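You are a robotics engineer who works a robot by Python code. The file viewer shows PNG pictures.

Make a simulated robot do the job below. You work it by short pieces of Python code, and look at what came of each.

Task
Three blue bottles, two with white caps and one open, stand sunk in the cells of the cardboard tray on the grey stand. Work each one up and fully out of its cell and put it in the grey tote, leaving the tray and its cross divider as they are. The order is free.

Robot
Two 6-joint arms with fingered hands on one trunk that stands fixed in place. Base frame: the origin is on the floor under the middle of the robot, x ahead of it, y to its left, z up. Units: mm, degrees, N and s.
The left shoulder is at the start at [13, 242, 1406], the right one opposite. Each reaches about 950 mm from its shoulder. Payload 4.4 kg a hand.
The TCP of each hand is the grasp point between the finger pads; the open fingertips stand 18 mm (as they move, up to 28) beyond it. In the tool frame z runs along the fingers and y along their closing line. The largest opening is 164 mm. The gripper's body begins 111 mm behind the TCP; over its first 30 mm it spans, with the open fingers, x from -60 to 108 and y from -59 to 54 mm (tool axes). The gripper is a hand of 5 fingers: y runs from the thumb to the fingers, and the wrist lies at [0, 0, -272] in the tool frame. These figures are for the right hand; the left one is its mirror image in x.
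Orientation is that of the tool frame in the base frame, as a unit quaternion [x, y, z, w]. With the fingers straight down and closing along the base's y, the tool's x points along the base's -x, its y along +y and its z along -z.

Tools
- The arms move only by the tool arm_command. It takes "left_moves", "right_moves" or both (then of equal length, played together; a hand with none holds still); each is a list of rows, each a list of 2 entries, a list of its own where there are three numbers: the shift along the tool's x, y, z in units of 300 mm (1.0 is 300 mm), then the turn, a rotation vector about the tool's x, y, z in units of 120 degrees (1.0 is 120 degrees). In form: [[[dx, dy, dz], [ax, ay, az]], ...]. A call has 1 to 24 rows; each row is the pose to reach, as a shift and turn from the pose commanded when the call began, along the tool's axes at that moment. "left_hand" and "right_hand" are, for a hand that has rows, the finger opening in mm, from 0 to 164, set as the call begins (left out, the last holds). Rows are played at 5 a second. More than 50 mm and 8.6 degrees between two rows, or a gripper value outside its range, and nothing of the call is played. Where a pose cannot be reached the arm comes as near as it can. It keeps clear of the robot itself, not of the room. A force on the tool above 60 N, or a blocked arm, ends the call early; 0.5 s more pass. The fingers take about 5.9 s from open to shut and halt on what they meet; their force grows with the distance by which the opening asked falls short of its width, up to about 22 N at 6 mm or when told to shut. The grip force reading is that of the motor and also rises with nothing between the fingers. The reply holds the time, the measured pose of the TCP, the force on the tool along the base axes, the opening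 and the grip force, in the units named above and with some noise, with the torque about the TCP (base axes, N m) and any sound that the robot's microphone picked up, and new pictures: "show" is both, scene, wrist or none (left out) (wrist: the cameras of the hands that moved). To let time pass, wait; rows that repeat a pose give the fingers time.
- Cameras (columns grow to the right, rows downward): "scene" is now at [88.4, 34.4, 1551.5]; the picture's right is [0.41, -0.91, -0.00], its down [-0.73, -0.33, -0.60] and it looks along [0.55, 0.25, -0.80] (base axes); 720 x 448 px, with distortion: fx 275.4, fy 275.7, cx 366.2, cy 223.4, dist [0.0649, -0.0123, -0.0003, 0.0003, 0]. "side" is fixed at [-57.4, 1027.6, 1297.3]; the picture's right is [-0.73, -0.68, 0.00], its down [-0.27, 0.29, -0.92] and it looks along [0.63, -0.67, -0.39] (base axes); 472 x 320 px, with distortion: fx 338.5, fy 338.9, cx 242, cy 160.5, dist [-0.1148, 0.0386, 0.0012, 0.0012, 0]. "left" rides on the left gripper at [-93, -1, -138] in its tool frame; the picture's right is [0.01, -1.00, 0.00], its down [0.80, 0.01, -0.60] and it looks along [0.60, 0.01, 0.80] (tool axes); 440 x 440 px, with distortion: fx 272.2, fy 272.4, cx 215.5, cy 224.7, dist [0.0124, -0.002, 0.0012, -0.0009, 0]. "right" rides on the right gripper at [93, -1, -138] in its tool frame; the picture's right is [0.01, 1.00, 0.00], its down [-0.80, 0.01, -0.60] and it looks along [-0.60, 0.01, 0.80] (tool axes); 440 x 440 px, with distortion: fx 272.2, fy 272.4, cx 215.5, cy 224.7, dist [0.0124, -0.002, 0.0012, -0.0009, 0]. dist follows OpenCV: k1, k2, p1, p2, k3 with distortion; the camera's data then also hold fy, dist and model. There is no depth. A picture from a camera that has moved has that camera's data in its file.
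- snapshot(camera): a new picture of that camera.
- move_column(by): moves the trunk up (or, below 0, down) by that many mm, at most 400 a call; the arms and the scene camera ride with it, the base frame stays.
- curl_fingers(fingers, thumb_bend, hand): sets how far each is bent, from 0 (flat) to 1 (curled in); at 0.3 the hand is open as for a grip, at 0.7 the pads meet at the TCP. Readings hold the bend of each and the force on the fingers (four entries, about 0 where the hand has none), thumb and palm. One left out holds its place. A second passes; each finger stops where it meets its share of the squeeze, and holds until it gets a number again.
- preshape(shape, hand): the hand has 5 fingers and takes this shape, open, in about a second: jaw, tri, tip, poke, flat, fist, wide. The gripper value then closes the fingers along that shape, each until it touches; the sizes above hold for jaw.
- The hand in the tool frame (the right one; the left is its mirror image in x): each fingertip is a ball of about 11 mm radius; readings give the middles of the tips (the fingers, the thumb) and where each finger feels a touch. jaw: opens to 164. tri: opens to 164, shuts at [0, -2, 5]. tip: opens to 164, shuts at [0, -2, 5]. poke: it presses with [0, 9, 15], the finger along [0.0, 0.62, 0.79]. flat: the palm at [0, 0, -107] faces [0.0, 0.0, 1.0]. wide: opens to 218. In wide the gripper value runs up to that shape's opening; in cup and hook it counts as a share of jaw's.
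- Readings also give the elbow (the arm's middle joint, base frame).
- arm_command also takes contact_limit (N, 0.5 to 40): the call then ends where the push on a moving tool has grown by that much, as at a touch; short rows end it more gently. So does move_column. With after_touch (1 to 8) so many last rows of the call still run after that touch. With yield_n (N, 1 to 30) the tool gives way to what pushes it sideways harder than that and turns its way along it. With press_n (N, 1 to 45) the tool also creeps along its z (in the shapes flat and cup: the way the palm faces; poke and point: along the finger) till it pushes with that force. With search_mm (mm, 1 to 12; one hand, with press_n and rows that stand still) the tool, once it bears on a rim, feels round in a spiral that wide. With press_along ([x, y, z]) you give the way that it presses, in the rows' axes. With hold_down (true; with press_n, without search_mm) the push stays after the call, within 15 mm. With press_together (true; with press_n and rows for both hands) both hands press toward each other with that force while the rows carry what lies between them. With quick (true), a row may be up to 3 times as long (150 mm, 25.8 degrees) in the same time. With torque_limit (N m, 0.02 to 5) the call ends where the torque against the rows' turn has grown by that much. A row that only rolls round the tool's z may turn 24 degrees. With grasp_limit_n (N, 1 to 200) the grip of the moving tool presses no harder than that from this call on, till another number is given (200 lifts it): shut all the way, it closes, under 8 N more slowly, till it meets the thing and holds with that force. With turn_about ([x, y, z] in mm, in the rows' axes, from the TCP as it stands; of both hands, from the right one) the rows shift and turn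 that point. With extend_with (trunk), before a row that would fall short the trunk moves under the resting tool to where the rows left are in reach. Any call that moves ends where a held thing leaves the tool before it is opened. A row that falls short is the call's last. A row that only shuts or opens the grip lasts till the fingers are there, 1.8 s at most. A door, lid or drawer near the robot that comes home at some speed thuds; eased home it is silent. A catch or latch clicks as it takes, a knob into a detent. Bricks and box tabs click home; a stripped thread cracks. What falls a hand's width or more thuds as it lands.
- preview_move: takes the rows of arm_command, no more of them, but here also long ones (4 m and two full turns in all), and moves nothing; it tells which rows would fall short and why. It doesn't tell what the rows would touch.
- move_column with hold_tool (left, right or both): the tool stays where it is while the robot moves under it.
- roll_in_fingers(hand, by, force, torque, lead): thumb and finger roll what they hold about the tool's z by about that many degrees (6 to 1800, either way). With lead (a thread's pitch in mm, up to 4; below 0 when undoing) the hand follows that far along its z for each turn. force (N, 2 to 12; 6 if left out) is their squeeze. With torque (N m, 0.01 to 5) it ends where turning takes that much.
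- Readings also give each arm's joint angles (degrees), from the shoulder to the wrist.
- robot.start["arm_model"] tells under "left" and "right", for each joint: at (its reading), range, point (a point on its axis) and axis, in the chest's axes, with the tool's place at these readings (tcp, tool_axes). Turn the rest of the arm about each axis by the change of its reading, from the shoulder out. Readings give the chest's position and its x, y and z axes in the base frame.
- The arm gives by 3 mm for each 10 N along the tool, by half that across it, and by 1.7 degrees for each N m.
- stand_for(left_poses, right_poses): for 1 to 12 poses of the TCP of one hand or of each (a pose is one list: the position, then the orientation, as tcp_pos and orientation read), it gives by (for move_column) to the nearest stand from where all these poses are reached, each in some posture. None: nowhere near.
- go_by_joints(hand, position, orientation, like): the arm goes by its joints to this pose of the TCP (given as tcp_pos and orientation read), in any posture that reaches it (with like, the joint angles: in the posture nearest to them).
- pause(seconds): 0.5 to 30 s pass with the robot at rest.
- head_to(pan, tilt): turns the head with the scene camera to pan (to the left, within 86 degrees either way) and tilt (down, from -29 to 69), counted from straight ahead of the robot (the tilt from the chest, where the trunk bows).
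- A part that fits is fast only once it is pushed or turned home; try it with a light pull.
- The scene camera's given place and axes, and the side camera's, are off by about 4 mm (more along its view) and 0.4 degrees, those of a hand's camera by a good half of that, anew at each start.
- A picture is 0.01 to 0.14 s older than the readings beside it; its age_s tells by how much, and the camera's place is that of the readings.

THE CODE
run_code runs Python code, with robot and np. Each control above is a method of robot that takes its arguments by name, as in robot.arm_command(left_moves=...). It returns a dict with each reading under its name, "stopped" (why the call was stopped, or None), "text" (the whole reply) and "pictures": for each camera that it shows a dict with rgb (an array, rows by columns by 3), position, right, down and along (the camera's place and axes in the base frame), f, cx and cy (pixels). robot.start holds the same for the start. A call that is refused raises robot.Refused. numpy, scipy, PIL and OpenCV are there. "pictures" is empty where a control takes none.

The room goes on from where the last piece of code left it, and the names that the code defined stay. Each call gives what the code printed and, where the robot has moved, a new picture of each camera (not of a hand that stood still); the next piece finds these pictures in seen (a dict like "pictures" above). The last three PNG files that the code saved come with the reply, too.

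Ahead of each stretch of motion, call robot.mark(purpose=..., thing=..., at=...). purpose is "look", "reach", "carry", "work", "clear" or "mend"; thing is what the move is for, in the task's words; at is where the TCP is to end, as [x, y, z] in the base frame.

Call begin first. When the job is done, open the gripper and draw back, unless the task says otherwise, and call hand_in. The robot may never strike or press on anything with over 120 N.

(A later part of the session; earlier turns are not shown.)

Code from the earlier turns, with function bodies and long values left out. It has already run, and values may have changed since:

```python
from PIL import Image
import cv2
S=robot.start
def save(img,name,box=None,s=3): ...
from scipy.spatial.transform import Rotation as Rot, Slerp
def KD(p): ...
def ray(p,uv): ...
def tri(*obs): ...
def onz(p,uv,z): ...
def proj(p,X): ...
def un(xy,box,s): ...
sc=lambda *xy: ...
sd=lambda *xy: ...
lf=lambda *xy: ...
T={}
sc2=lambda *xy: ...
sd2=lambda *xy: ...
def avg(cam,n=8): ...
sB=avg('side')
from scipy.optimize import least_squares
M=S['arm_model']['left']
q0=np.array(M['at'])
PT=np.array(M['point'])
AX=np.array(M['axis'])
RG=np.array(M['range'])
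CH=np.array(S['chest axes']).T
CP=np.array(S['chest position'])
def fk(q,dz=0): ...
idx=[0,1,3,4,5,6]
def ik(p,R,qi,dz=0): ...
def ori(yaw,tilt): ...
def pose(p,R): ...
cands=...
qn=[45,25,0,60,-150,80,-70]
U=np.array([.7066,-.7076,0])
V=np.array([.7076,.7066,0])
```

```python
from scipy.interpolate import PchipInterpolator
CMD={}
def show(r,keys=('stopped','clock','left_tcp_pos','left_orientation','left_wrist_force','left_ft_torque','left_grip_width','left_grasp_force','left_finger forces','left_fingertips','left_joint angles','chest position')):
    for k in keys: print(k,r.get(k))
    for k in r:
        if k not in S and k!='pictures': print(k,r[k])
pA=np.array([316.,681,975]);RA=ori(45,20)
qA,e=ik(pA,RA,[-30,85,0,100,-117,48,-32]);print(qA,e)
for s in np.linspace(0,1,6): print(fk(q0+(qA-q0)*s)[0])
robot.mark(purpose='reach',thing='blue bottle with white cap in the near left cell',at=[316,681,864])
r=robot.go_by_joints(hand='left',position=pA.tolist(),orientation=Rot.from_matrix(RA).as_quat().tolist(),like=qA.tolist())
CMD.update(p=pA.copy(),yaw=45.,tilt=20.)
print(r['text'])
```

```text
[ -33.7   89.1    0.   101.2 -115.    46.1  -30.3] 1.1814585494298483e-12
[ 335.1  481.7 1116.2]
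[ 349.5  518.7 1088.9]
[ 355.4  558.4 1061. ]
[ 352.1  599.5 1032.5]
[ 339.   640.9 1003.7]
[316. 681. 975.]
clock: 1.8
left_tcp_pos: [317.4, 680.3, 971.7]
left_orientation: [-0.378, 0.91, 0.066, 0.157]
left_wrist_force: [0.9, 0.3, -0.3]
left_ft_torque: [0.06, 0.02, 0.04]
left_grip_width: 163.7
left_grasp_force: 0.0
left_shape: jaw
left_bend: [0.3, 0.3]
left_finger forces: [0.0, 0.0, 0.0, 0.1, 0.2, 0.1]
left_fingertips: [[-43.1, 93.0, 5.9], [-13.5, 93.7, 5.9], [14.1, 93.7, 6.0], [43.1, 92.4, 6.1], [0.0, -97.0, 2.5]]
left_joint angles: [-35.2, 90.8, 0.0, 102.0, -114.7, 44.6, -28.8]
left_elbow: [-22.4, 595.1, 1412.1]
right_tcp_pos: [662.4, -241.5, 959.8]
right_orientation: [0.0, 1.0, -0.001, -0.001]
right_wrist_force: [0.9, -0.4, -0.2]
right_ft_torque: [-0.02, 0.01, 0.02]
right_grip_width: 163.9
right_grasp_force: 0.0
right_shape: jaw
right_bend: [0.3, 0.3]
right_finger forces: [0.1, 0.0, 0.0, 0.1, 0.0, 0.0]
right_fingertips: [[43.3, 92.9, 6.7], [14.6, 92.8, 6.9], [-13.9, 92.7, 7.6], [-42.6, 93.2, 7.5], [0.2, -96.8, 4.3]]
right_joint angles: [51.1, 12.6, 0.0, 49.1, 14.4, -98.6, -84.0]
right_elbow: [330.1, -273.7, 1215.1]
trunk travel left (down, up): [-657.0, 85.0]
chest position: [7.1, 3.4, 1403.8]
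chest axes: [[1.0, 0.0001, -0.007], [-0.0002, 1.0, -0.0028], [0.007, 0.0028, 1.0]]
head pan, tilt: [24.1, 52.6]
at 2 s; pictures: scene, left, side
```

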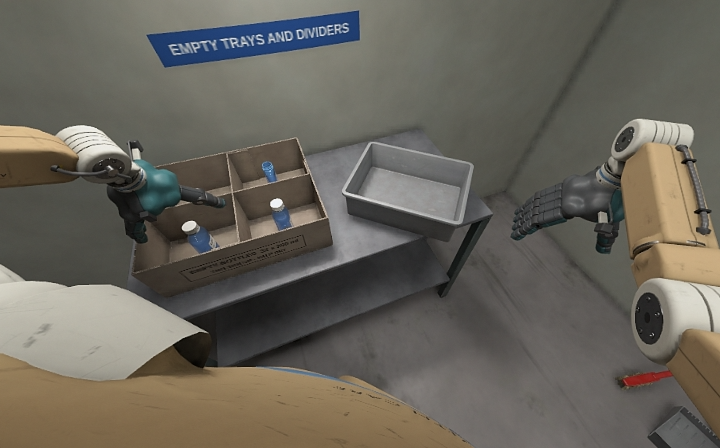

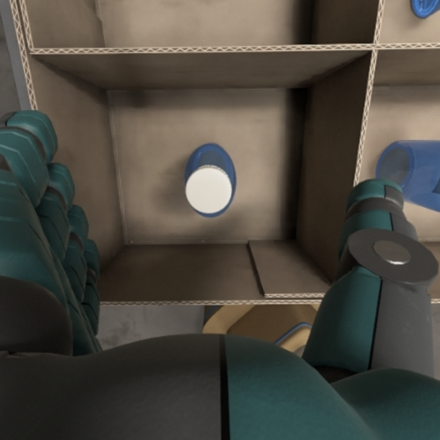

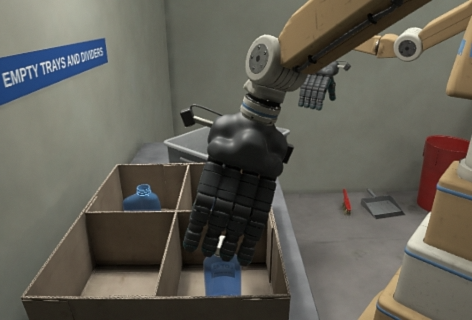

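```python
L1=seen['left']
save(L1['rgb'],'a.png',(160,130,260,230),8)
def capc(p,seed,th=170,r=35):
    im=p['rgb'].astype(int);m=(im.min(2)>th).astype(np.uint8)
    m=cv2.morphologyEx(m,cv2.MORPH_OPEN,np.ones((3,3),np.uint8))
    n,l,st,c=cv2.connectedComponentsWithStats(m);i=l[seed[1],seed[0]];return c[i],st[i]
c,st=capc(L1,(209,190));print(c,st,proj(L1,T['A']))
X,e=tri((L1,c),sc(397,531),sd(886,526));print(X,e,onz(L1,c,X[2]))
print('cap dia',np.linalg.norm(onz(L1,(st[0],c[1]),X[2])-onz(L1,(st[0]+st[2],c[1]),X[2])))
print('mid',tri((L1,(375,46.5)),sc(612,362),sd(703,405)))
print('body',onz(L1,(184,182),865),onz(L1,(236,182),865))
```

```text
[208.5 189.8] [ 186  168   45   45 1617] [[214.3 196.9]]
[316.5 684.  916.9] [4.0, 2.6, 3.3] [317.  688.  916.9]
cap dia 36.05599434144026
mid (array([472.4, 670.8, 910.2]), [3.2, 2.2, 2.7])
body [298.  705.3 865. ] [333.9 668.8 865. ]
at 2 s; pictures: a.png
```

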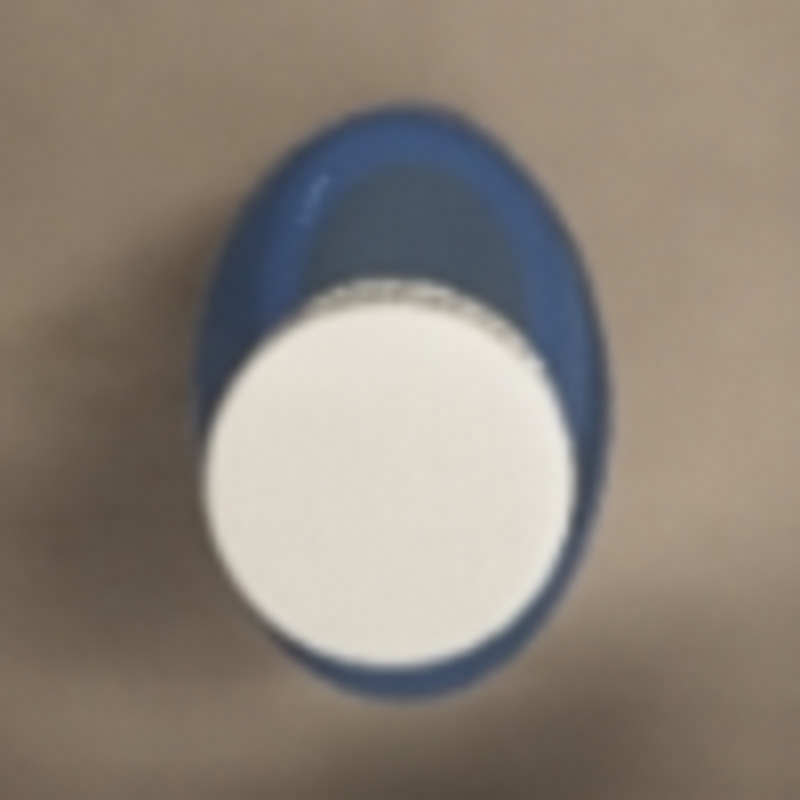

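```python
def plan(wps,n,ease=(True,True)):
    W=np.array([[*CMD['p'],CMD['yaw'],CMD['tilt']]]+[list(w) for w in wps],float)
    d=np.diff(W,axis=0);L=np.maximum(np.linalg.norm(d[:,:3],axis=1),5.5*np.linalg.norm(d[:,3:],axis=1))+1e-6
    s=np.r_[0,np.cumsum(L)];f=PchipInterpolator(s,W)
    t=(np.arange(n)+.5)/n;v=np.ones(n);a=min(.5,max(.22,3/n))
    if ease[0]: v*=np.sin(np.clip(t/a,0,1)*np.pi/2)
    if ease[1]: v*=np.sin(np.clip((1-t)/a,0,1)*np.pi/2)
    return f(np.cumsum(v)/v.sum()*s[-1])
def rows(Q):
    R0=ori(CMD['yaw'],CMD['tilt'])
    return [[(R0.T@(q[:3]-CMD['p'])/300).tolist(),(Rot.from_matrix(R0.T@ori(q[3],q[4])).as_rotvec(degrees=True)/120).tolist()] for q in Q]
def run(Q,**kw):
    r=robot.arm_command(left_moves=rows(Q),**kw)
    if r['stopped']:
        R=Rot.from_quat(r['left_orientation']).as_matrix()
        CMD.update(p=np.array(r['left_tcp_pos']),yaw=np.degrees(np.arctan2(-R[0,1],R[1,1])),tilt=np.degrees(np.arcsin(-R[2,0])))
    else: CMD.update(p=np.array(Q[-1][:3]),yaw=Q[-1][3],tilt=Q[-1][4])
    return r
def still(n): return np.array([[*CMD['p'],CMD['yaw'],CMD['tilt']]]*n)
def brief(r): print('\n'.join(l for l in r['text'].split('\n') if not l.startswith(('right_','head','chest axes','left_shape'))))
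Q=plan([[312.3,683.4,864,45,20]],12)
print(robot.preview_move(left_moves=rows(Q))['text'])
robot.mark(purpose='reach',thing='blue bottle with white cap in the near left cell',at=[312,683,864])
r=run(Q,left_hand=74);brief(r)
```

```text
every row is in reach
left fingertips at the last pose, as now bent (base frame): [[277.0, 779.0, 873.0], [257.0, 760.0, 863.0], [239.0, 741.0, 854.0], [219.0, 722.0, 844.0], [382.0, 616.0, 861.0]]
clock: 5.3
left_tcp_pos: [313.2, 683.6, 864.0]
left_orientation: [-0.377, 0.91, 0.067, 0.16]
left_wrist_force: [0.4, -0.3, -0.1]
left_ft_torque: [0.0, -0.01, 0.02]
left_grip_width: 73.2
left_grasp_force: 0.1
left_bend: [0.52, 0.52]
left_finger forces: [0.1, 0.0, 0.1, 0.0, 0.0, 0.0]
left_fingertips: [[-42.8, 48.6, 6.3], [-14.2, 48.4, 5.7], [14.1, 48.3, 5.7], [43.2, 48.3, 6.1], [0.0, -51.5, 3.0]]
left_joint angles: [-22.6, 63.3, 0.0, 91.1, -131.4, 53.7, -43.4]
left_elbow: [-57.8, 555.5, 1255.0]
left joints allow a turn about the tool's z of: [120.0, -210.0]
trunk travel left (down, up): [-657.0, 85.0]
chest position: [7.7, 3.7, 1403.7]
at 5 s; pictures: scene, left, side
```

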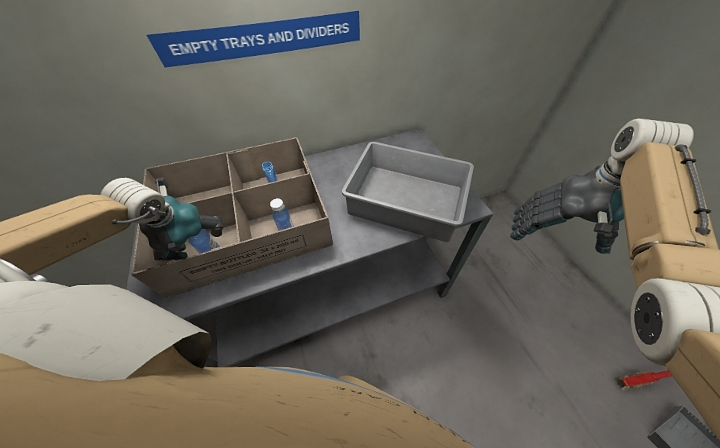

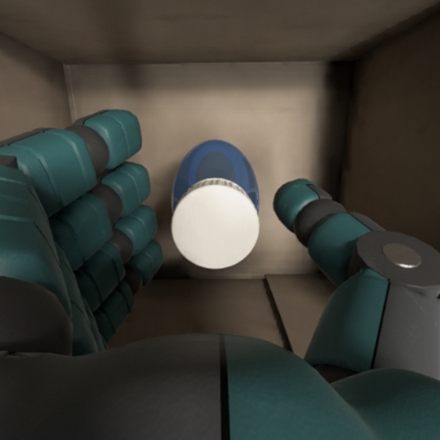

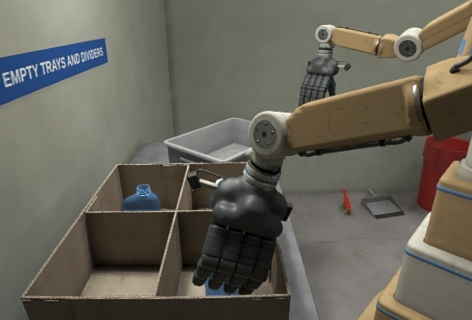

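```python
L2=seen['left'];c2,st=capc(L2,(215,228));print(c2,st)
print(tri((L1,c),(L2,c2)),onz(L2,c2,917))
print('dia',np.linalg.norm(onz(L2,(st[0],c2[1]),917)-onz(L2,(st[0]+st[2],c2[1]),917)))
def tips(r):
    R=Rot.from_quat(r['left_orientation']).as_matrix();return np.array(r['left_fingertips'])@R.T+r['left_tcp_pos']
print(tips(r));print(proj(L2,tips(r)))
# profile overlay on the first side picture
im=np.array(Image.fromarray(sB['rgb'][170:300,110:260]).resize((1200,1040),Image.BICUBIC))
for k in 'ABC':
  for z in (850,860,870,880,890):
    a=proj(sB,[T[k]*[1,1,0]+[0,0,z]+s*V for s in(-55,55)]);a=((a-[110,170]+.5)*8).astype(int)
    cv2.line(im,tuple(map(int,a[0])),tuple(map(int,a[1])),(255,255,0),1);cv2.putText(im,str(z),tuple(map(int,a[0])),0,.5,(255,255,0))
Image.fromarray(im).save('a.png')
save(seen['scene']['rgb'],'b.png',(120,170,260,290),7)
save(seen['side']['rgb'],'c.png',(160,160,310,320),6)
```

```text
[215.5 225.8] [ 173  185   86   83 5676]
(array([317.1, 688. , 917.7]), [0.0, 0.0]) [317.  687.9 917. ]
dia 35.94150701554073
[[308.8 747.9 872.8]
 [289.8 728.6 863.6]
 [271.  709.8 853.9]
 [251.8 690.5 843.6]
 [350.4 647.9 861.1]]
[[124.7 136.9]
 [135.  185. ]
 [143.2 223.2]
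 [150.2 255.2]
 [299.8 205.8]]
at 5 s; pictures: a.png, b.png, c.png
```

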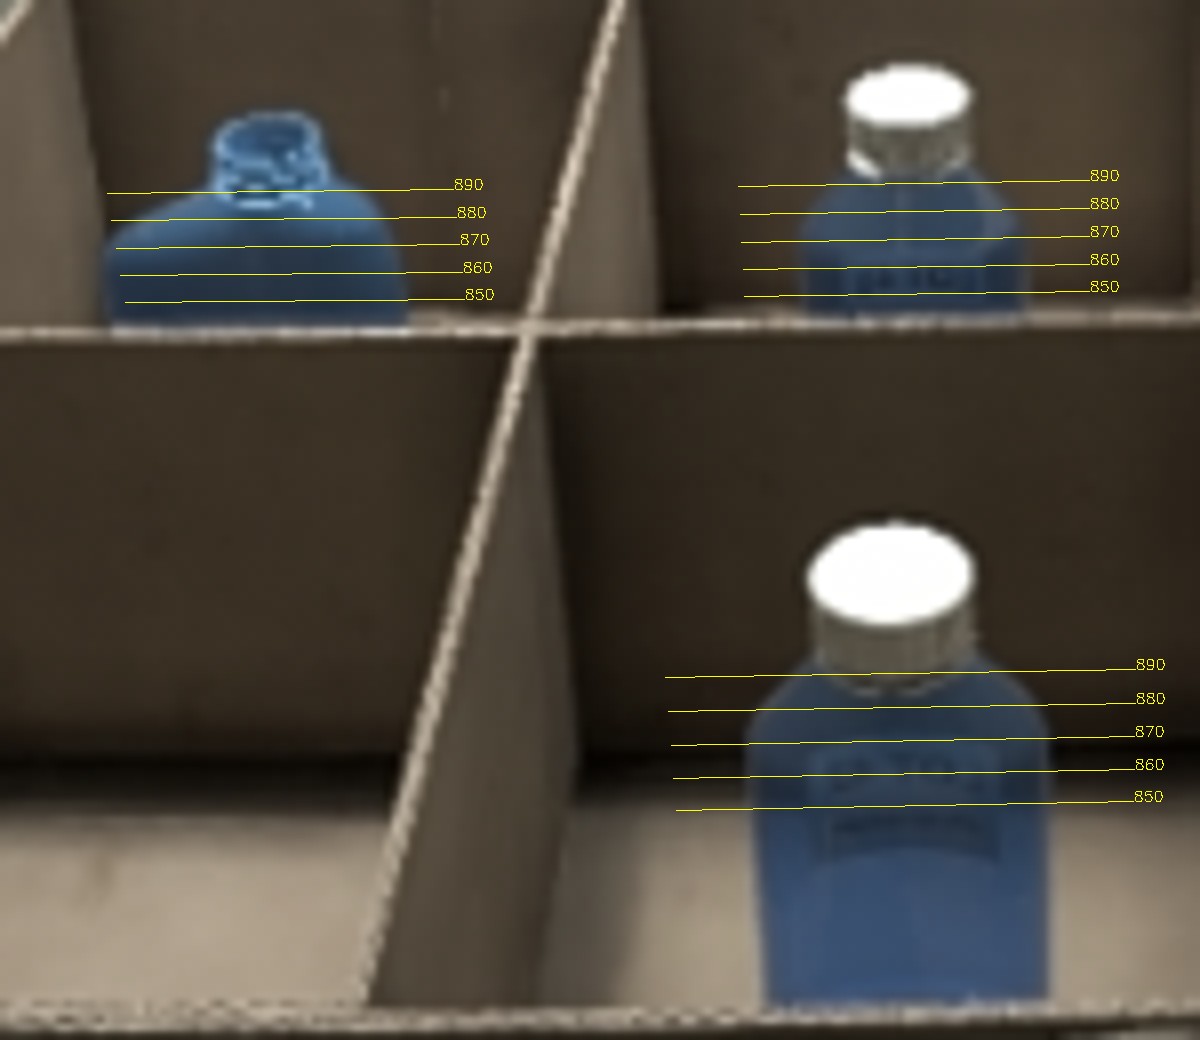

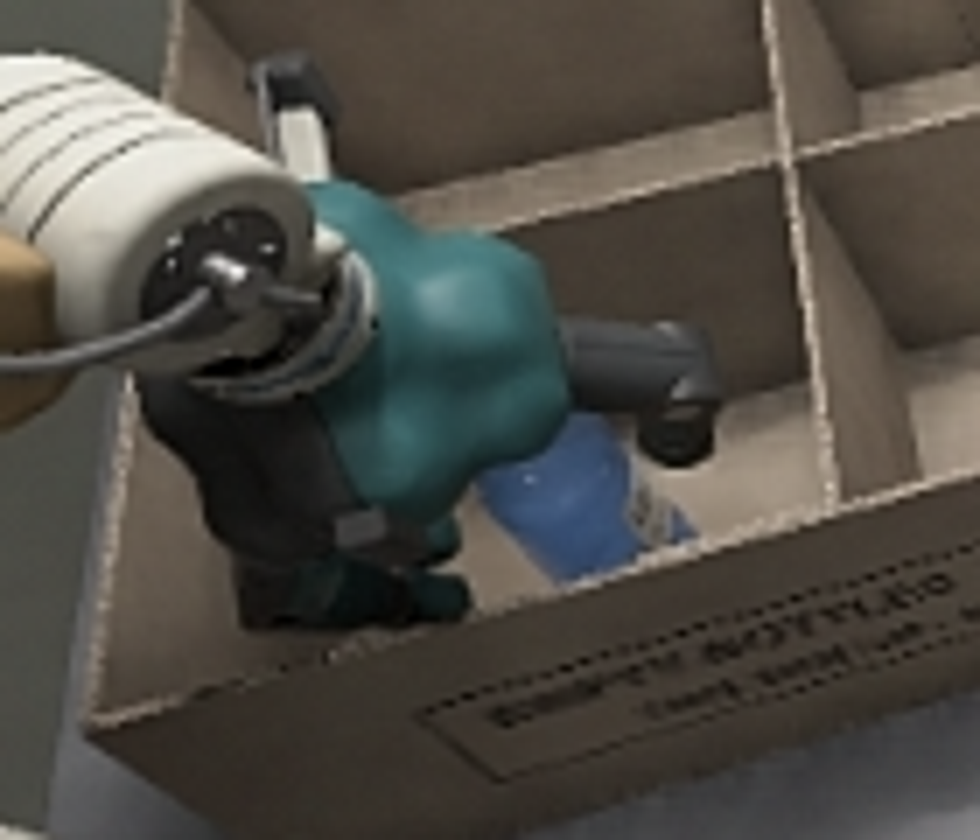

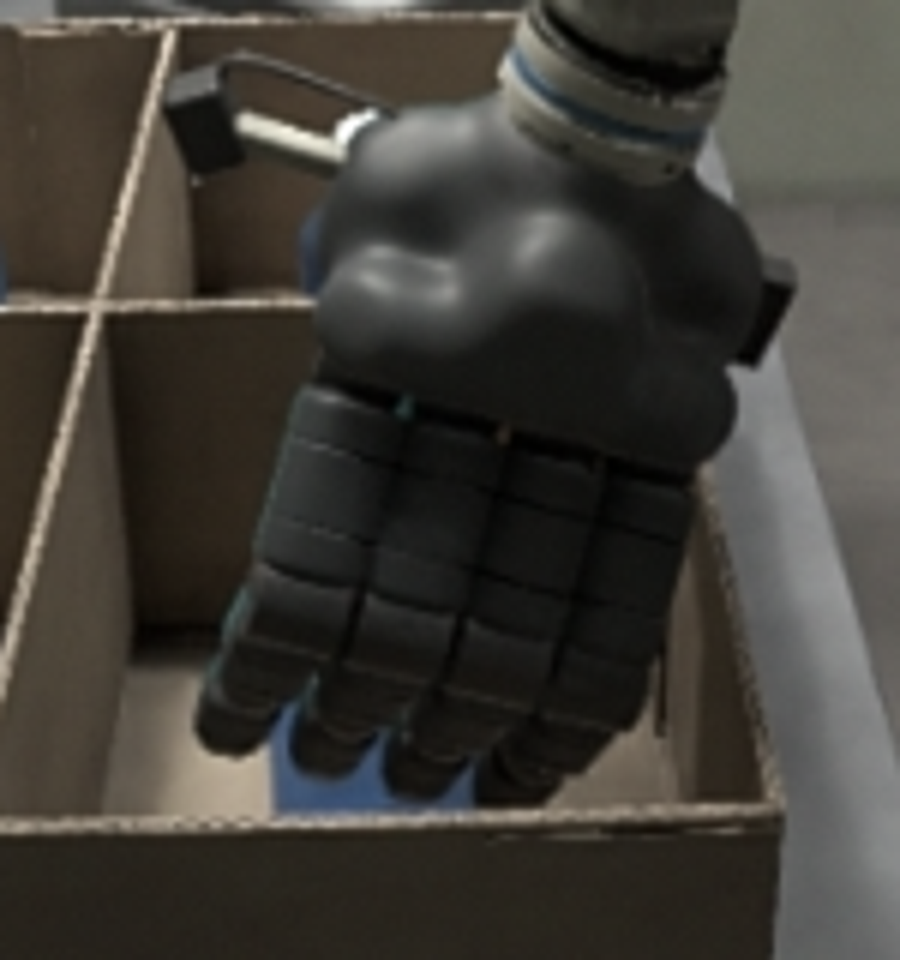

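```python
robot.mark(purpose='reach',thing='blue bottle with white cap in the near left cell',at=[312,683,864])
r=run(still(1),left_hand=36,grasp_limit_n=14);brief(r)
```

```text
clock: 6.7
left_tcp_pos: [312.9, 683.8, 863.7]
left_orientation: [-0.377, 0.91, 0.067, 0.16]
left_wrist_force: [0.8, 0.0, 0.0]
left_mean force: [-0.01, -0.39, -0.03]
left_ft_torque: [0.01, -0.01, 0.0]
left_grip_width: 44.6
left_grasp_force: 14.4
left_bend: [0.6, 0.58]
left_finger forces: [0.1, 8.7, 5.2, 0.0, 13.9, 0.0]
left_fingertips: [[-43.0, 31.5, 6.2], [-13.8, 31.5, 7.1], [14.2, 32.0, 7.2], [43.1, 32.1, 7.2], [0.3, -36.9, 3.3]]
left_touch: [-, [-13.0, 24.0, 6.0], [13.2, 22.8, 7.1], -, [-1.1, -26.2, 3.8]]
left_joint angles: [-22.7, 63.3, 0.0, 91.1, -131.4, 53.7, -43.4]
left_elbow: [-57.8, 555.5, 1255.0]
left joints allow a turn about the tool's z of: [120.0, -210.0]
trunk travel left (down, up): [-657.0, 85.0]
chest position: [7.8, 3.9, 1403.7]
at 7 s; pictures: scene, left, side
```

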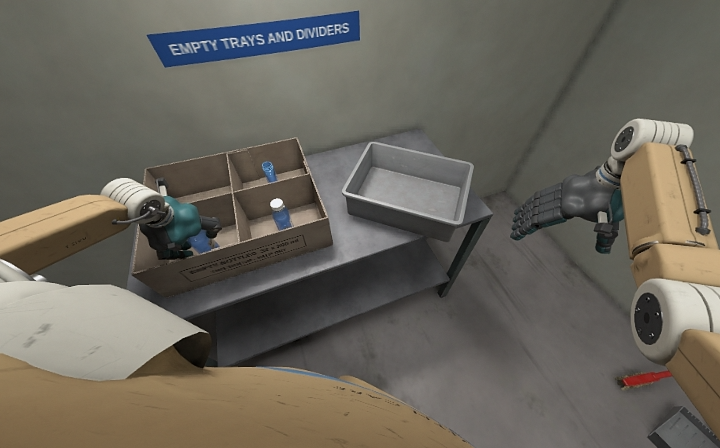

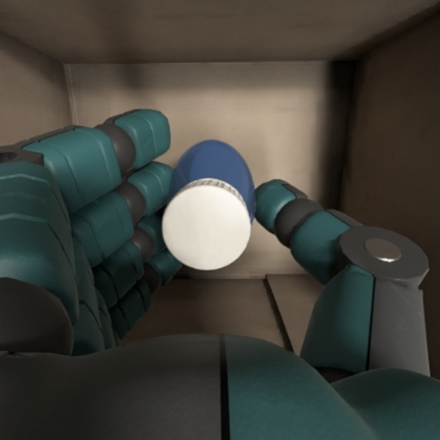

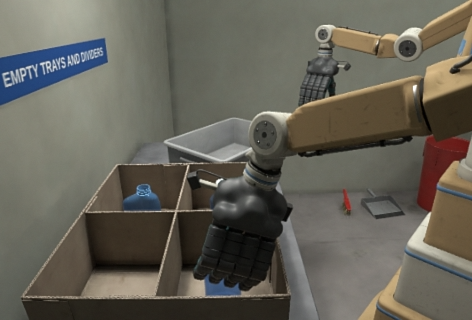

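```python
def chk(Q,r,dz=0,step=2):
    q=r['left_joint angles']
    for i,x in enumerate(Q):
        q,e=ik(x[:3],ori(x[3],x[4]),q,dz)
        if i%step==step-1 or e>.5: print(i,x,q,round(e,1))
gA=CMD['p'].copy()
Q=plan([[*(gA+du*U+dv*V)[:2],z,45,20] for z,du,dv in((920,0,0),(980,16,5),(1020,45,18),(1040,80,30))],12)
chk(Q,r)
pv=robot.preview_move(left_moves=rows(Q))['text'];print(pv)
if pv.startswith('every row'):
    robot.mark(purpose='carry',thing='first blue bottle with white cap, up out of its cell',at=Q[-1][:3].round().tolist())
    r=run(Q);brief(r)
```

```text
1 [312.3 683.4 884.9  45.   20. ] [ -22.8   65.9    0.    92.  -129.1   54.4  -42.6] 0.0
3 [312.6 683.2 926.8  45.   20. ] [ -26.9   75.1    0.    96.9 -123.4   52.5  -37.3] 0.0
5 [322.8 677.7 968.7  45.   20. ] [ -30.1   85.     0.   100.7 -117.3   50.   -31.9] 0.0
7 [ 342.9  669.7 1005.5   45.    20. ] [ -30.4   92.7    0.   102.6 -111.9   49.1  -28.7] 0.0
9 [ 372.6  656.9 1031.5   45.    20. ] [ -22.6   90.9    0.   102.9 -111.6   57.2  -29.5] 0.0
11 [ 390.1  648.  1040.    45.    20. ] [ -16.5   86.7    0.   102.7 -113.8   63.9  -30.6] 0.0
every row is in reach
left fingertips at the last pose, as now bent (base frame): [[398.0, 701.0, 1048.0], [378.0, 682.0, 1038.0], [360.0, 663.0, 1029.0], [341.0, 644.0, 1019.0], [417.0, 623.0, 1037.0]]
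clock: 10.3
left_tcp_pos: [389.4, 648.7, 1038.9]
left_orientation: [-0.377, 0.91, 0.066, 0.159]
left_wrist_force: [0.0, 0.3, -0.1]
left_ft_torque: [-0.01, -0.01, -0.03]
left_grip_width: 44.0
left_grasp_force: 14.0
left_bend: [0.6, 0.58]
left_finger forces: [0.0, 8.7, 5.2, 0.0, 14.1, 0.0]
left_fingertips: [[-43.0, 31.5, 6.2], [-13.8, 31.5, 7.1], [14.2, 32.0, 7.2], [43.1, 32.1, 7.2], [0.3, -36.9, 3.3]]
left_touch: [-, [-13.1, 24.0, 5.7], [12.4, 23.0, 6.3], -, [-1.3, -25.8, 3.7]]
left_joint angles: [-20.3, 91.1, 0.0, 104.5, -111.8, 59.7, -27.9]
left_elbow: [7.5, 595.7, 1411.1]
left joints allow a turn about the tool's z of: [140.0, -200.0]
trunk travel left (down, up): [-657.0, 85.0]
chest position: [9.1, 3.9, 1403.7]
at 10 s; pictures: scene, left, side
```

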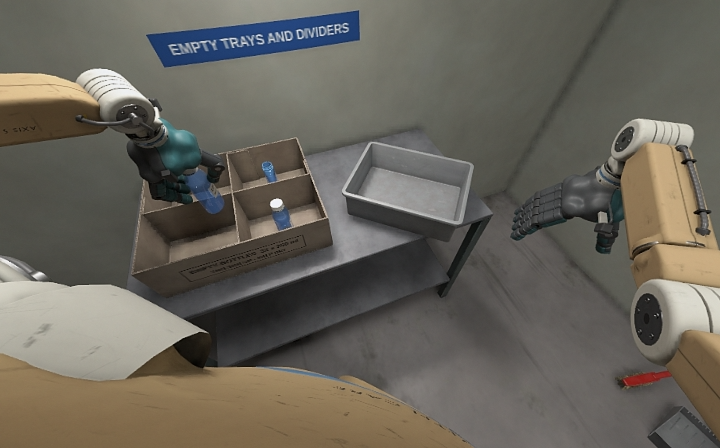

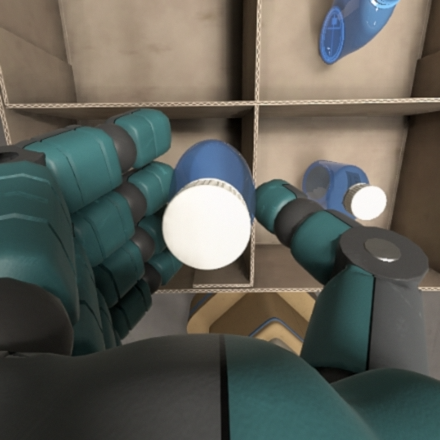

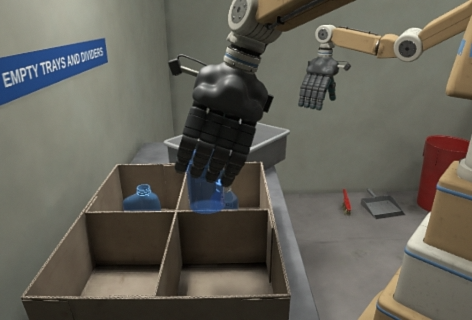

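```python
L3=seen['left']
save(L3['rgb'],'a.png',(280,0,420,240),5)
Q=plan([[500,530,1052,33,20],[640,335,1050,0,20],[728,140,1030,-32,20],[745,80,1005,-41,20]],22)
chk(Q,r)
pv=robot.preview_move(left_moves=rows(Q))['text'];print(pv)
if pv.startswith('every row'):
    robot.mark(purpose='carry',thing='first blue bottle with white cap, to the grey tote',at=[745,80,865])
    r=run(Q);brief(r)
```

```text
1 [ 406.7  631.7 1042.5   43.8   20. ] [ -11.1   81.7    0.   103.2 -117.2   70.1  -32. ] 0.0
3 [ 448.6  588.4 1048.4   39.7   20. ] [   0.5   70.1    0.   103.8 -125.2   82.9  -36.8] 0.0
5 [ 497.1  533.5 1052.    33.4   20. ] [  11.2   57.3    0.   102.9 -134.4   93.5  -44.6] 0.0
7 [ 543.6  475.9 1051.8   25.    20. ] [  19.3   45.9    0.   100.2 -142.8   99.1  -54.6] 0.0
9 [ 588.2  416.3 1051.2   14.5   20. ] [  26.2   36.2    0.    95.7 -149.1  101.1  -66.4] 0.0
11 [ 628.7  354.6 1050.3    3.3   20. ] [  32.3   28.1    0.    89.8 -153.9  100.9  -77.9] 0.0
13 [ 664.   290.1 1048.2   -7.5   20. ] [  38.1   20.9    0.    82.5 -157.5   99.2  -88.3] 0.0
15 [ 696.   222.5 1042.3  -18.7   20. ] [  44.2   14.6    0.    72.8 -159.8   95.6  -98.5] 0.0
17 [ 722.9  154.8 1032.6  -29.7   20. ] [  50.9    9.3    0.    60.2 -160.7   90.1 -108.1] 0.0
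19 [ 739.7  100.7 1015.4  -38.    20. ] [  57.3    5.7    0.    46.2 -160.4   82.8 -115.7] 0.0
21 [ 745.   80. 1005.  -41.   20.] [  60.4    4.4    0.    38.7 -159.8   78.7 -118.9] 0.0
every row is in reach
left fingertips at the last pose, as now bent (base frame): [[798.0, 76.0, 1013.0], [778.0, 94.0, 1003.0], [758.0, 111.0, 994.0], [737.0, 129.0, 984.0], [722.0, 51.0, 1002.0]]
clock: 15.1
left_tcp_pos: [744.7, 78.6, 1005.7]
left_orientation: [0.343, 0.923, -0.058, 0.163]
left_wrist_force: [-1.2, -0.7, -0.3]
left_ft_torque: [0.0, 0.01, -0.01]
left_grip_width: 44.0
left_grasp_force: 14.1
left_bend: [0.6, 0.58]
left_finger forces: [0.0, 8.7, 5.1, 0.0, 13.7, 0.0]
left_fingertips: [[-43.0, 31.5, 6.2], [-13.8, 31.5, 7.1], [14.2, 32.0, 7.2], [43.1, 32.1, 7.2], [0.3, -36.9, 3.3]]
left_touch: [-, [-13.5, 24.1, 5.7], [12.9, 22.7, 7.0], -, [-1.1, -26.0, 4.8]]
left_joint angles: [57.2, 3.9, 0.0, 46.6, -161.3, 82.7, -117.4]
left_elbow: [342.7, 206.6, 1236.9]
left joints allow a turn about the tool's z of: [50.0, -290.0]
trunk travel left (down, up): [-657.0, 85.0]
chest position: [11.8, -1.3, 1404.1]
at 15 s; pictures: scene, left, side, a.png
```

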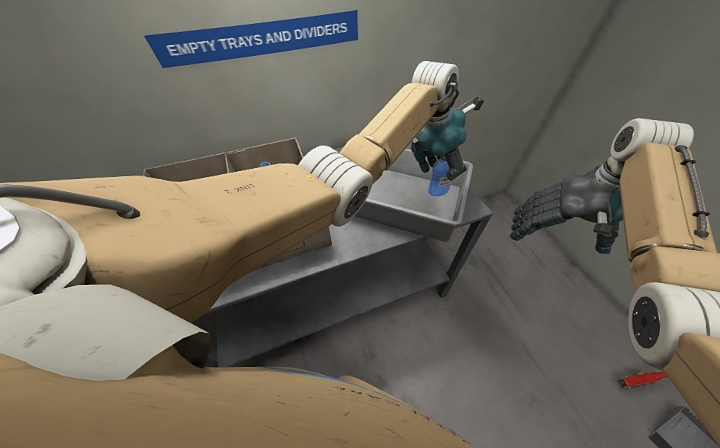

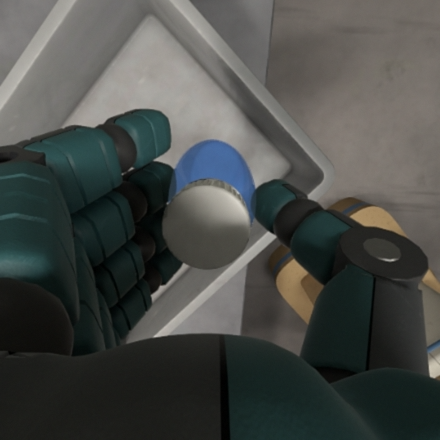

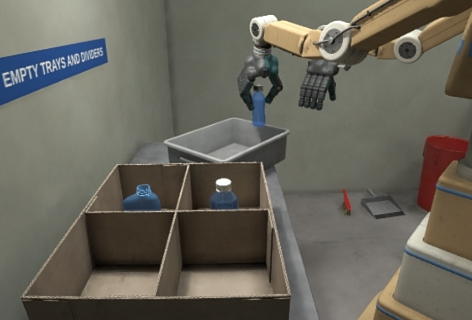

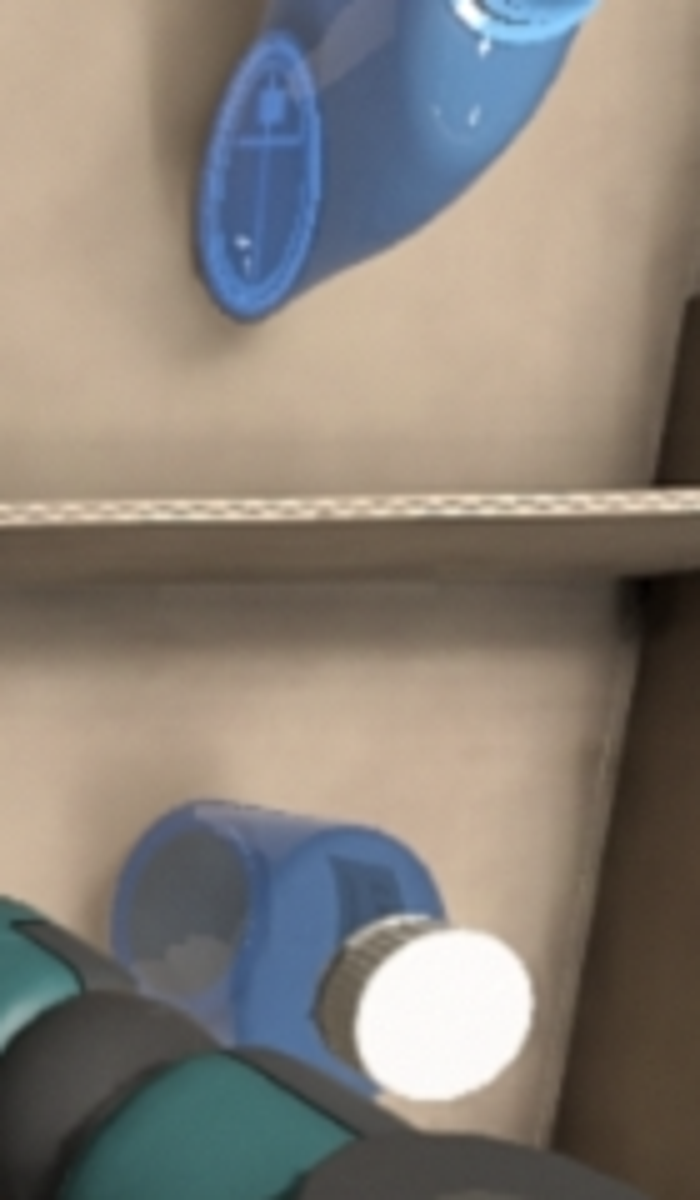

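```python
L4=seen['left'];sdn=avg('side',6)
save(L4['rgb'],'a.png',(0,0,360,360),3)
R=ori(CMD['yaw'],CMD['tilt']);p=np.array(r['left_tcp_pos'])
box=(225,45,300,140);s=12
im=np.array(Image.fromarray(np.clip(sdn['rgb'][box[1]:box[3],box[0]:box[2]]*1.5,0,255).astype(np.uint8)).resize(((box[2]-box[0])*s,(box[3]-box[1])*s),Image.BICUBIC))
for y in range(-100,101,20):
  for z in range(-100,21,20):
    a=((proj(sdn,p+R@[0,y,z])[0]-box[:2]+.5)*s).astype(int);cv2.circle(im,tuple(map(int,a)),5 if (y==0 and z==0) else 2,(255,255,0),-1)
Image.fromarray(im).save('b.png')
print(proj(L4,[T['tNR'],T['tFRfloor'],T['tNL']]))
print(tri((L4,(152,14)),sc2(838,434),sd2(592,300)))
```

```text
[[333.3 181.6]
 [152.8  21.1]
 [106.7 386.2]]
(array([934.9,  13.9, 776.7]), [2.7, 3.3, 1.1])
at 15 s; pictures: a.png, b.png
```

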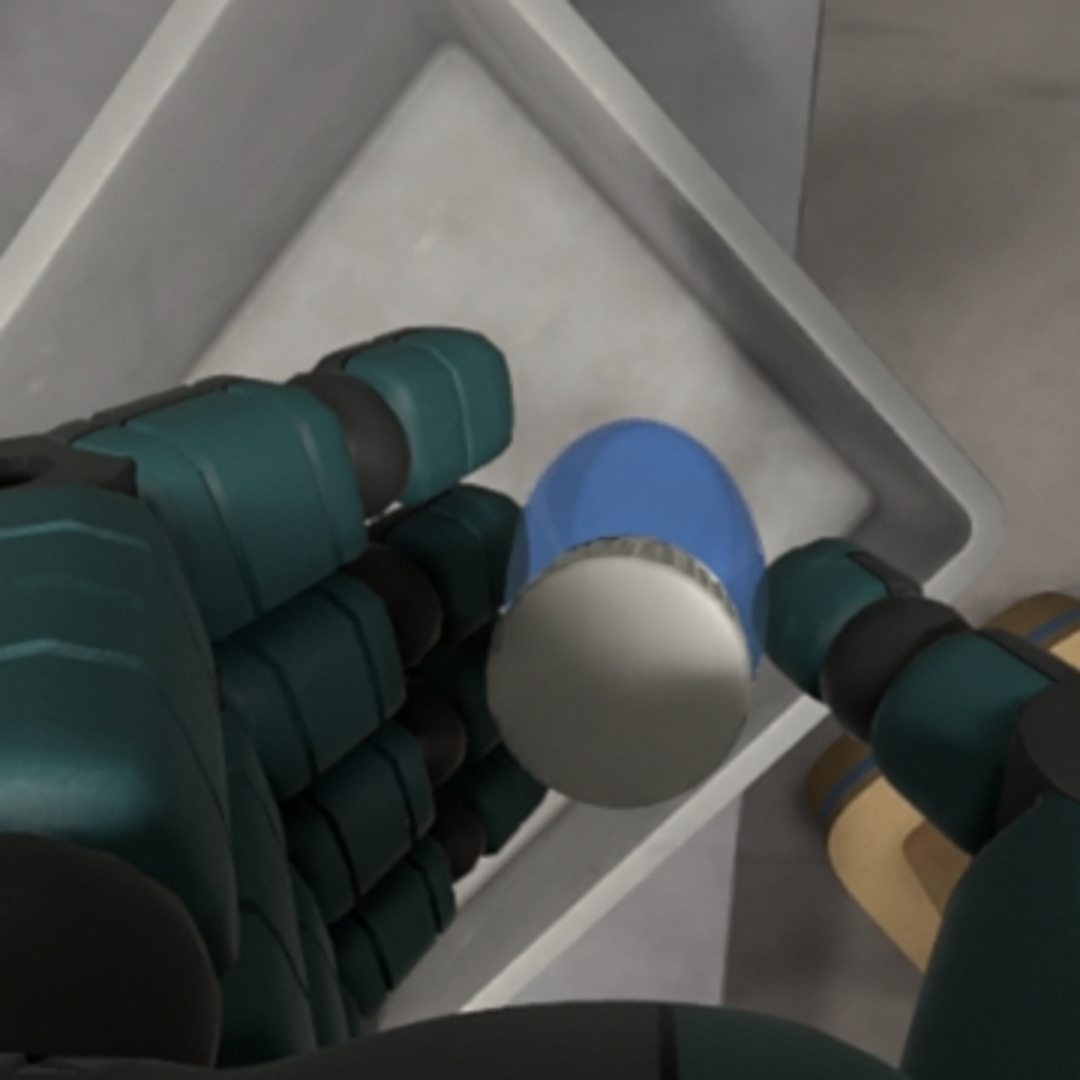

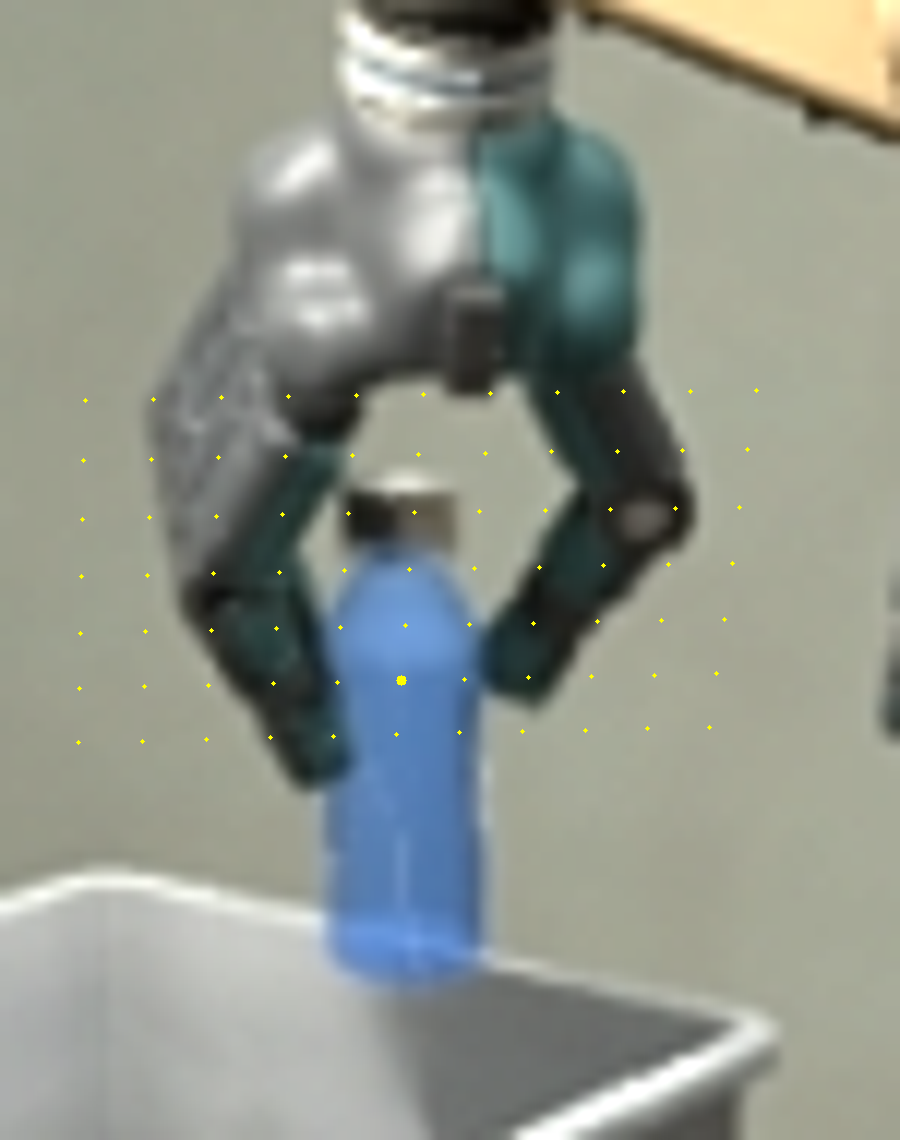

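```python
print('rim inner',onz(L4,(270,232),886),onz(L4,(155,336),886),onz(L4,(323,177),886))
robot.mark(purpose='carry',thing='first blue bottle with white cap, onto the floor of the grey tote',at=[745,80,867])
r=robot.move_column(by=-115);brief(r)
if not r['stopped']:
    CMD['p']=CMD['p']+[0,0,-115]
    Q=plan([[745,80,860,-41,20]],8,ease=(False,True))
    print(robot.preview_move(left_moves=rows(Q))['text'])
    r=run(Q,contact_limit=2.5);brief(r)
```

```text
rim inner [664.5  69.6 886. ] [651.8 260.  886. ] [675.5  -8.  886. ]
clock: 17.1
left_tcp_pos: [744.5, 80.2, 892.3]
left_orientation: [0.343, 0.923, -0.057, 0.163]
left_wrist_force: [-0.8, -0.5, 0.1]
left_ft_torque: [-0.02, 0.01, 0.02]
left_grip_width: 44.0
left_grasp_force: 13.7
left_bend: [0.6, 0.59]
left_finger forces: [0.0, 8.2, 5.0, 0.0, 13.0, 0.0]
left_fingertips: [[-43.0, 31.5, 6.2], [-13.8, 31.5, 7.1], [14.2, 32.0, 7.2], [42.6, 31.1, 5.4], [0.1, -38.0, 3.3]]
left_touch: [-, [-12.8, 23.2, 6.5], [12.5, 23.7, 7.1], -, [-0.5, -25.7, 4.1]]
left_joint angles: [57.4, 4.0, 0.0, 47.2, -161.3, 82.9, -117.2]
left_elbow: [347.4, 212.0, 1123.1]
trunk travel left (down, up): [-542.0, 200.0]
chest position: [13.9, -0.6, 1289.1]
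every row is in reach
left fingertips at the last pose, as now bent (base frame): [[798.0, 76.0, 868.0], [778.0, 94.0, 858.0], [758.0, 111.0, 849.0], [737.0, 129.0, 840.0], [721.0, 51.0, 857.0]]
clock: 19.3
left_tcp_pos: [745.2, 78.5, 863.7]
left_orientation: [0.343, 0.923, -0.058, 0.162]
left_wrist_force: [0.5, 0.3, 0.1]
left_ft_torque: [-0.03, -0.03, 0.01]
left_grip_width: 44.0
left_grasp_force: 13.9
left_bend: [0.6, 0.59]
left_finger forces: [0.0, 8.2, 4.9, 0.0, 13.4, 0.0]
left_fingertips: [[-42.7, 31.8, 6.0], [-14.6, 32.0, 5.4], [14.2, 32.6, 6.6], [42.6, 31.1, 5.4], [0.1, -38.0, 3.3]]
left_touch: [-, [-13.5, 23.0, 6.3], [13.4, 22.9, 7.3], -, [-1.5, -24.7, 4.1]]
left_joint angles: [57.0, 3.5, 0.0, 43.4, -161.6, 78.8, -118.3]
left_elbow: [346.2, 206.2, 1114.2]
left joints allow a turn about the tool's z of: [50.0, -290.0]
trunk travel left (down, up): [-543.0, 199.0]
chest position: [14.2, -0.7, 1289.0]
stopped in row 8 (left hand): the force on the tool changed by as much as was asked; the commanded pose now lies on the row's line, as far along as the tool got
at 19 s; pictures: scene, right, left, side
```

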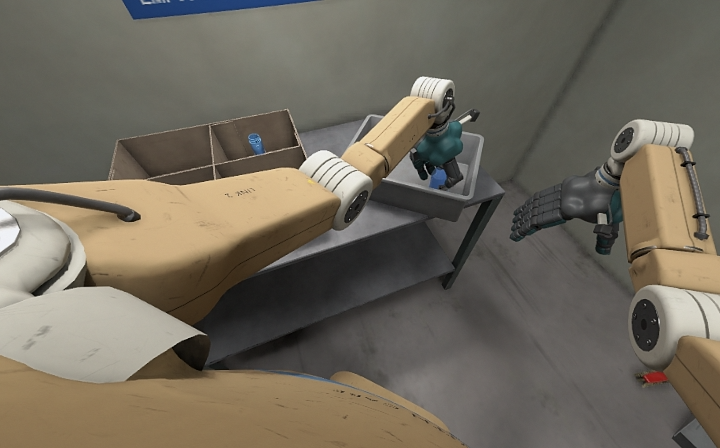

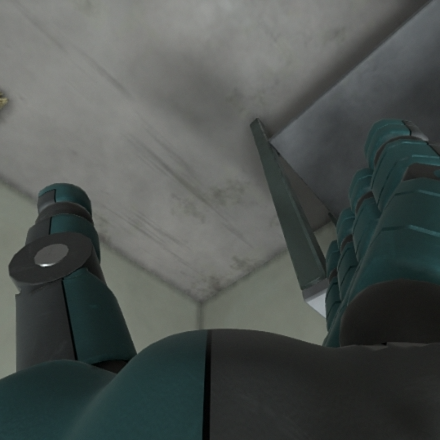

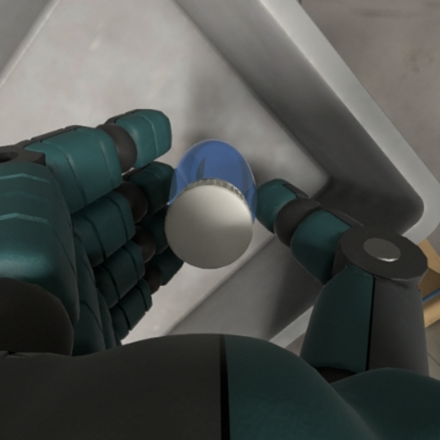

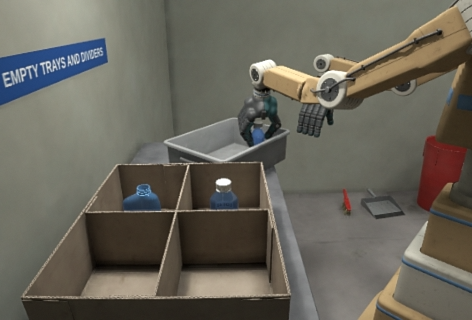

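```python
CMD.update(p=np.array([745,80,863.]),yaw=-41.,tilt=20.)
cb,st=capc(L3,(369,202),th=215);print(cb,st,onz(L3,cb,917.5))
pB=onz(L3,cb,917.5);gB=pB+2.5*U-5*V;gB[2]=860;print(gB)
robot.mark(purpose='clear',thing='first blue bottle with white cap',at=[745,80,975])
r=run(still(1),left_hand=72);print(r['stopped'],r['left_grip_width'],r['left_finger forces'])
Q=plan([[745,80,935,-41,20],[741,90,975,-39,20]],6,ease=(True,False))
r=run(Q);print(r['stopped'],r['left_tcp_pos'])
if not r['stopped']:
    Q=plan([[715,160,1000,-26,20],[620,350,1000,12,20],[*(gB+25*U)[:2],985,42,20],[*gB[:2],965,45,20]],17)
    pv=robot.preview_move(left_moves=rows(Q))['text'];print(pv)
    if pv.startswith('every row'):
        robot.mark(purpose='reach',thing='second blue bottle with white cap',at=gB.round().tolist())
        r=run(Q,left_hand=78);brief(r)
```

```text
[368.4 202.6] [352 186  34  34 896] [486.8 517.4 917.5]
[485.1 512.1 860. ]
None 71.3 [0.1, 0.0, 0.1, 0.0, 0.0, 0.1]
None [739.3, 90.6, 976.9]
every row is in reach
left fingertips at the last pose, as now bent (base frame): [[482.0, 576.0, 973.0], [463.0, 556.0, 963.0], [444.0, 538.0, 954.0], [425.0, 519.0, 944.0], [521.0, 478.0, 961.0]]
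clock: 27.6
left_tcp_pos: [486.3, 513.4, 965.1]
left_orientation: [-0.378, 0.91, 0.064, 0.159]
left_wrist_force: [-0.4, 0.0, 1.2]
left_ft_torque: [-0.01, -0.04, -0.02]
left_grip_width: 77.1
left_grasp_force: 0.1
left_bend: [0.51, 0.51]
left_finger forces: [0.0, 0.0, 0.0, 0.0, 0.0, 0.1]
left_fingertips: [[-42.8, 49.9, 6.9], [-13.8, 50.4, 7.5], [14.1, 49.2, 6.6], [43.1, 50.1, 6.9], [0.0, -52.6, 4.1]]
left_joint angles: [13.3, 58.0, 0.0, 110.2, -135.1, 103.0, -28.1]
left_elbow: [118.5, 538.6, 1114.4]
left joints allow a turn about the tool's z of: [140.0, -200.0]
trunk travel left (down, up): [-543.0, 199.0]
chest position: [10.0, 2.9, 1290.4]
at 28 s; pictures: scene, left, side
```

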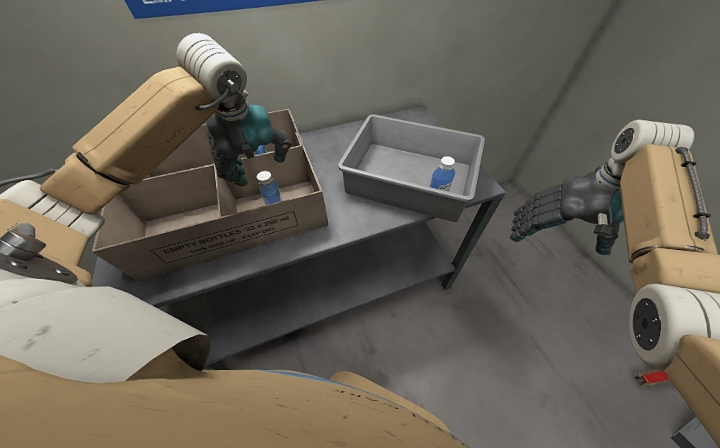

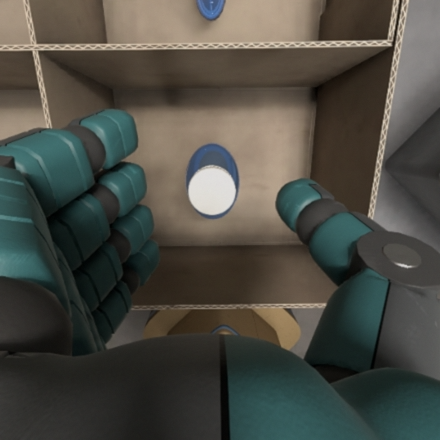

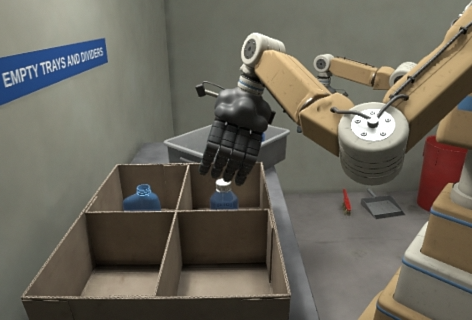

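```python
L5=seen['left'];cb5,st=capc(L5,(212,190));pB=onz(L5,cb5,917.5);print(cb5,st,pB,tri((L3,cb),(L5,cb5)))
off=np.array(r['left_tcp_pos'])-CMD['p'];off[2]=0
gB=pB+2.7*U-4.8*V-0.7*off;gB[2]=862;print(gB)
assert np.linalg.norm(gB[:2]-CMD['p'][:2])<6
robot.mark(purpose='reach',thing='second blue bottle with white cap',at=gB.round().tolist())
r=run(plan([[*gB,45,20]],8));print(r['stopped'],r['left_tcp_pos'],r['left_wrist_force'],r['left_finger forces'])
pre=robot.snapshot(camera='left');pre=pre['pictures']['left'] if 'pictures' in pre else pre
print('before',capc(pre,(210,225)))
if not r['stopped'] and max(r['left_finger forces'])<1:
    r=run(still(1),left_hand=36,show='wrist');brief(r);print('after',capc(r['pictures']['left'],(210,225)))
```

```text
[211.6 190.6] [ 189  168   47   47 1743] [487.3 517.3 917.5] (array([487.1, 517.1, 916.7]), [0.1, 0.1])
[484.9 511.1 862. ]
None [485.7, 510.9, 861.6] [-0.3, 0.6, 0.0] [0.1, 0.0, 0.0, 0.1, 0.0, 0.1]
before (array([207.5, 225.6]), array([ 163,  188,   87,   80, 5125], dtype=int32))
clock: 30.9
left_tcp_pos: [485.7, 510.8, 861.6]
left_orientation: [-0.378, 0.91, 0.064, 0.159]
left_wrist_force: [0.3, -0.6, 0.7]
left_mean force: [0.06, 0.0, 0.15]
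left_ft_torque: [0.01, -0.02, 0.0]
left_grip_width: 44.7
left_grasp_force: 13.7
left_bend: [0.59, 0.59]
left_finger forces: [0.0, 6.6, 6.0, 0.0, 12.6, 0.0]
left_fingertips: [[-43.1, 32.7, 7.6], [-14.6, 32.1, 6.9], [14.0, 32.2, 6.7], [43.2, 33.1, 5.6], [0.2, -36.7, 4.0]]
left_touch: [-, [-12.2, 23.8, 6.0], [13.2, 24.5, 6.9], -, [-1.7, -25.6, 3.3]]
left_joint angles: [8.0, 45.4, 0.0, 104.1, -149.1, 95.1, -35.3]
left_elbow: [93.5, 490.7, 1050.0]
left joints allow a turn about the tool's z of: [130.0, -200.0]
trunk travel left (down, up): [-543.0, 199.0]
chest position: [9.9, 2.8, 1290.4]
after (array([210.4, 227. ]), array([ 165,  188,   89,   83, 5457], dtype=int32))
at 31 s; pictures: scene, left, side
```

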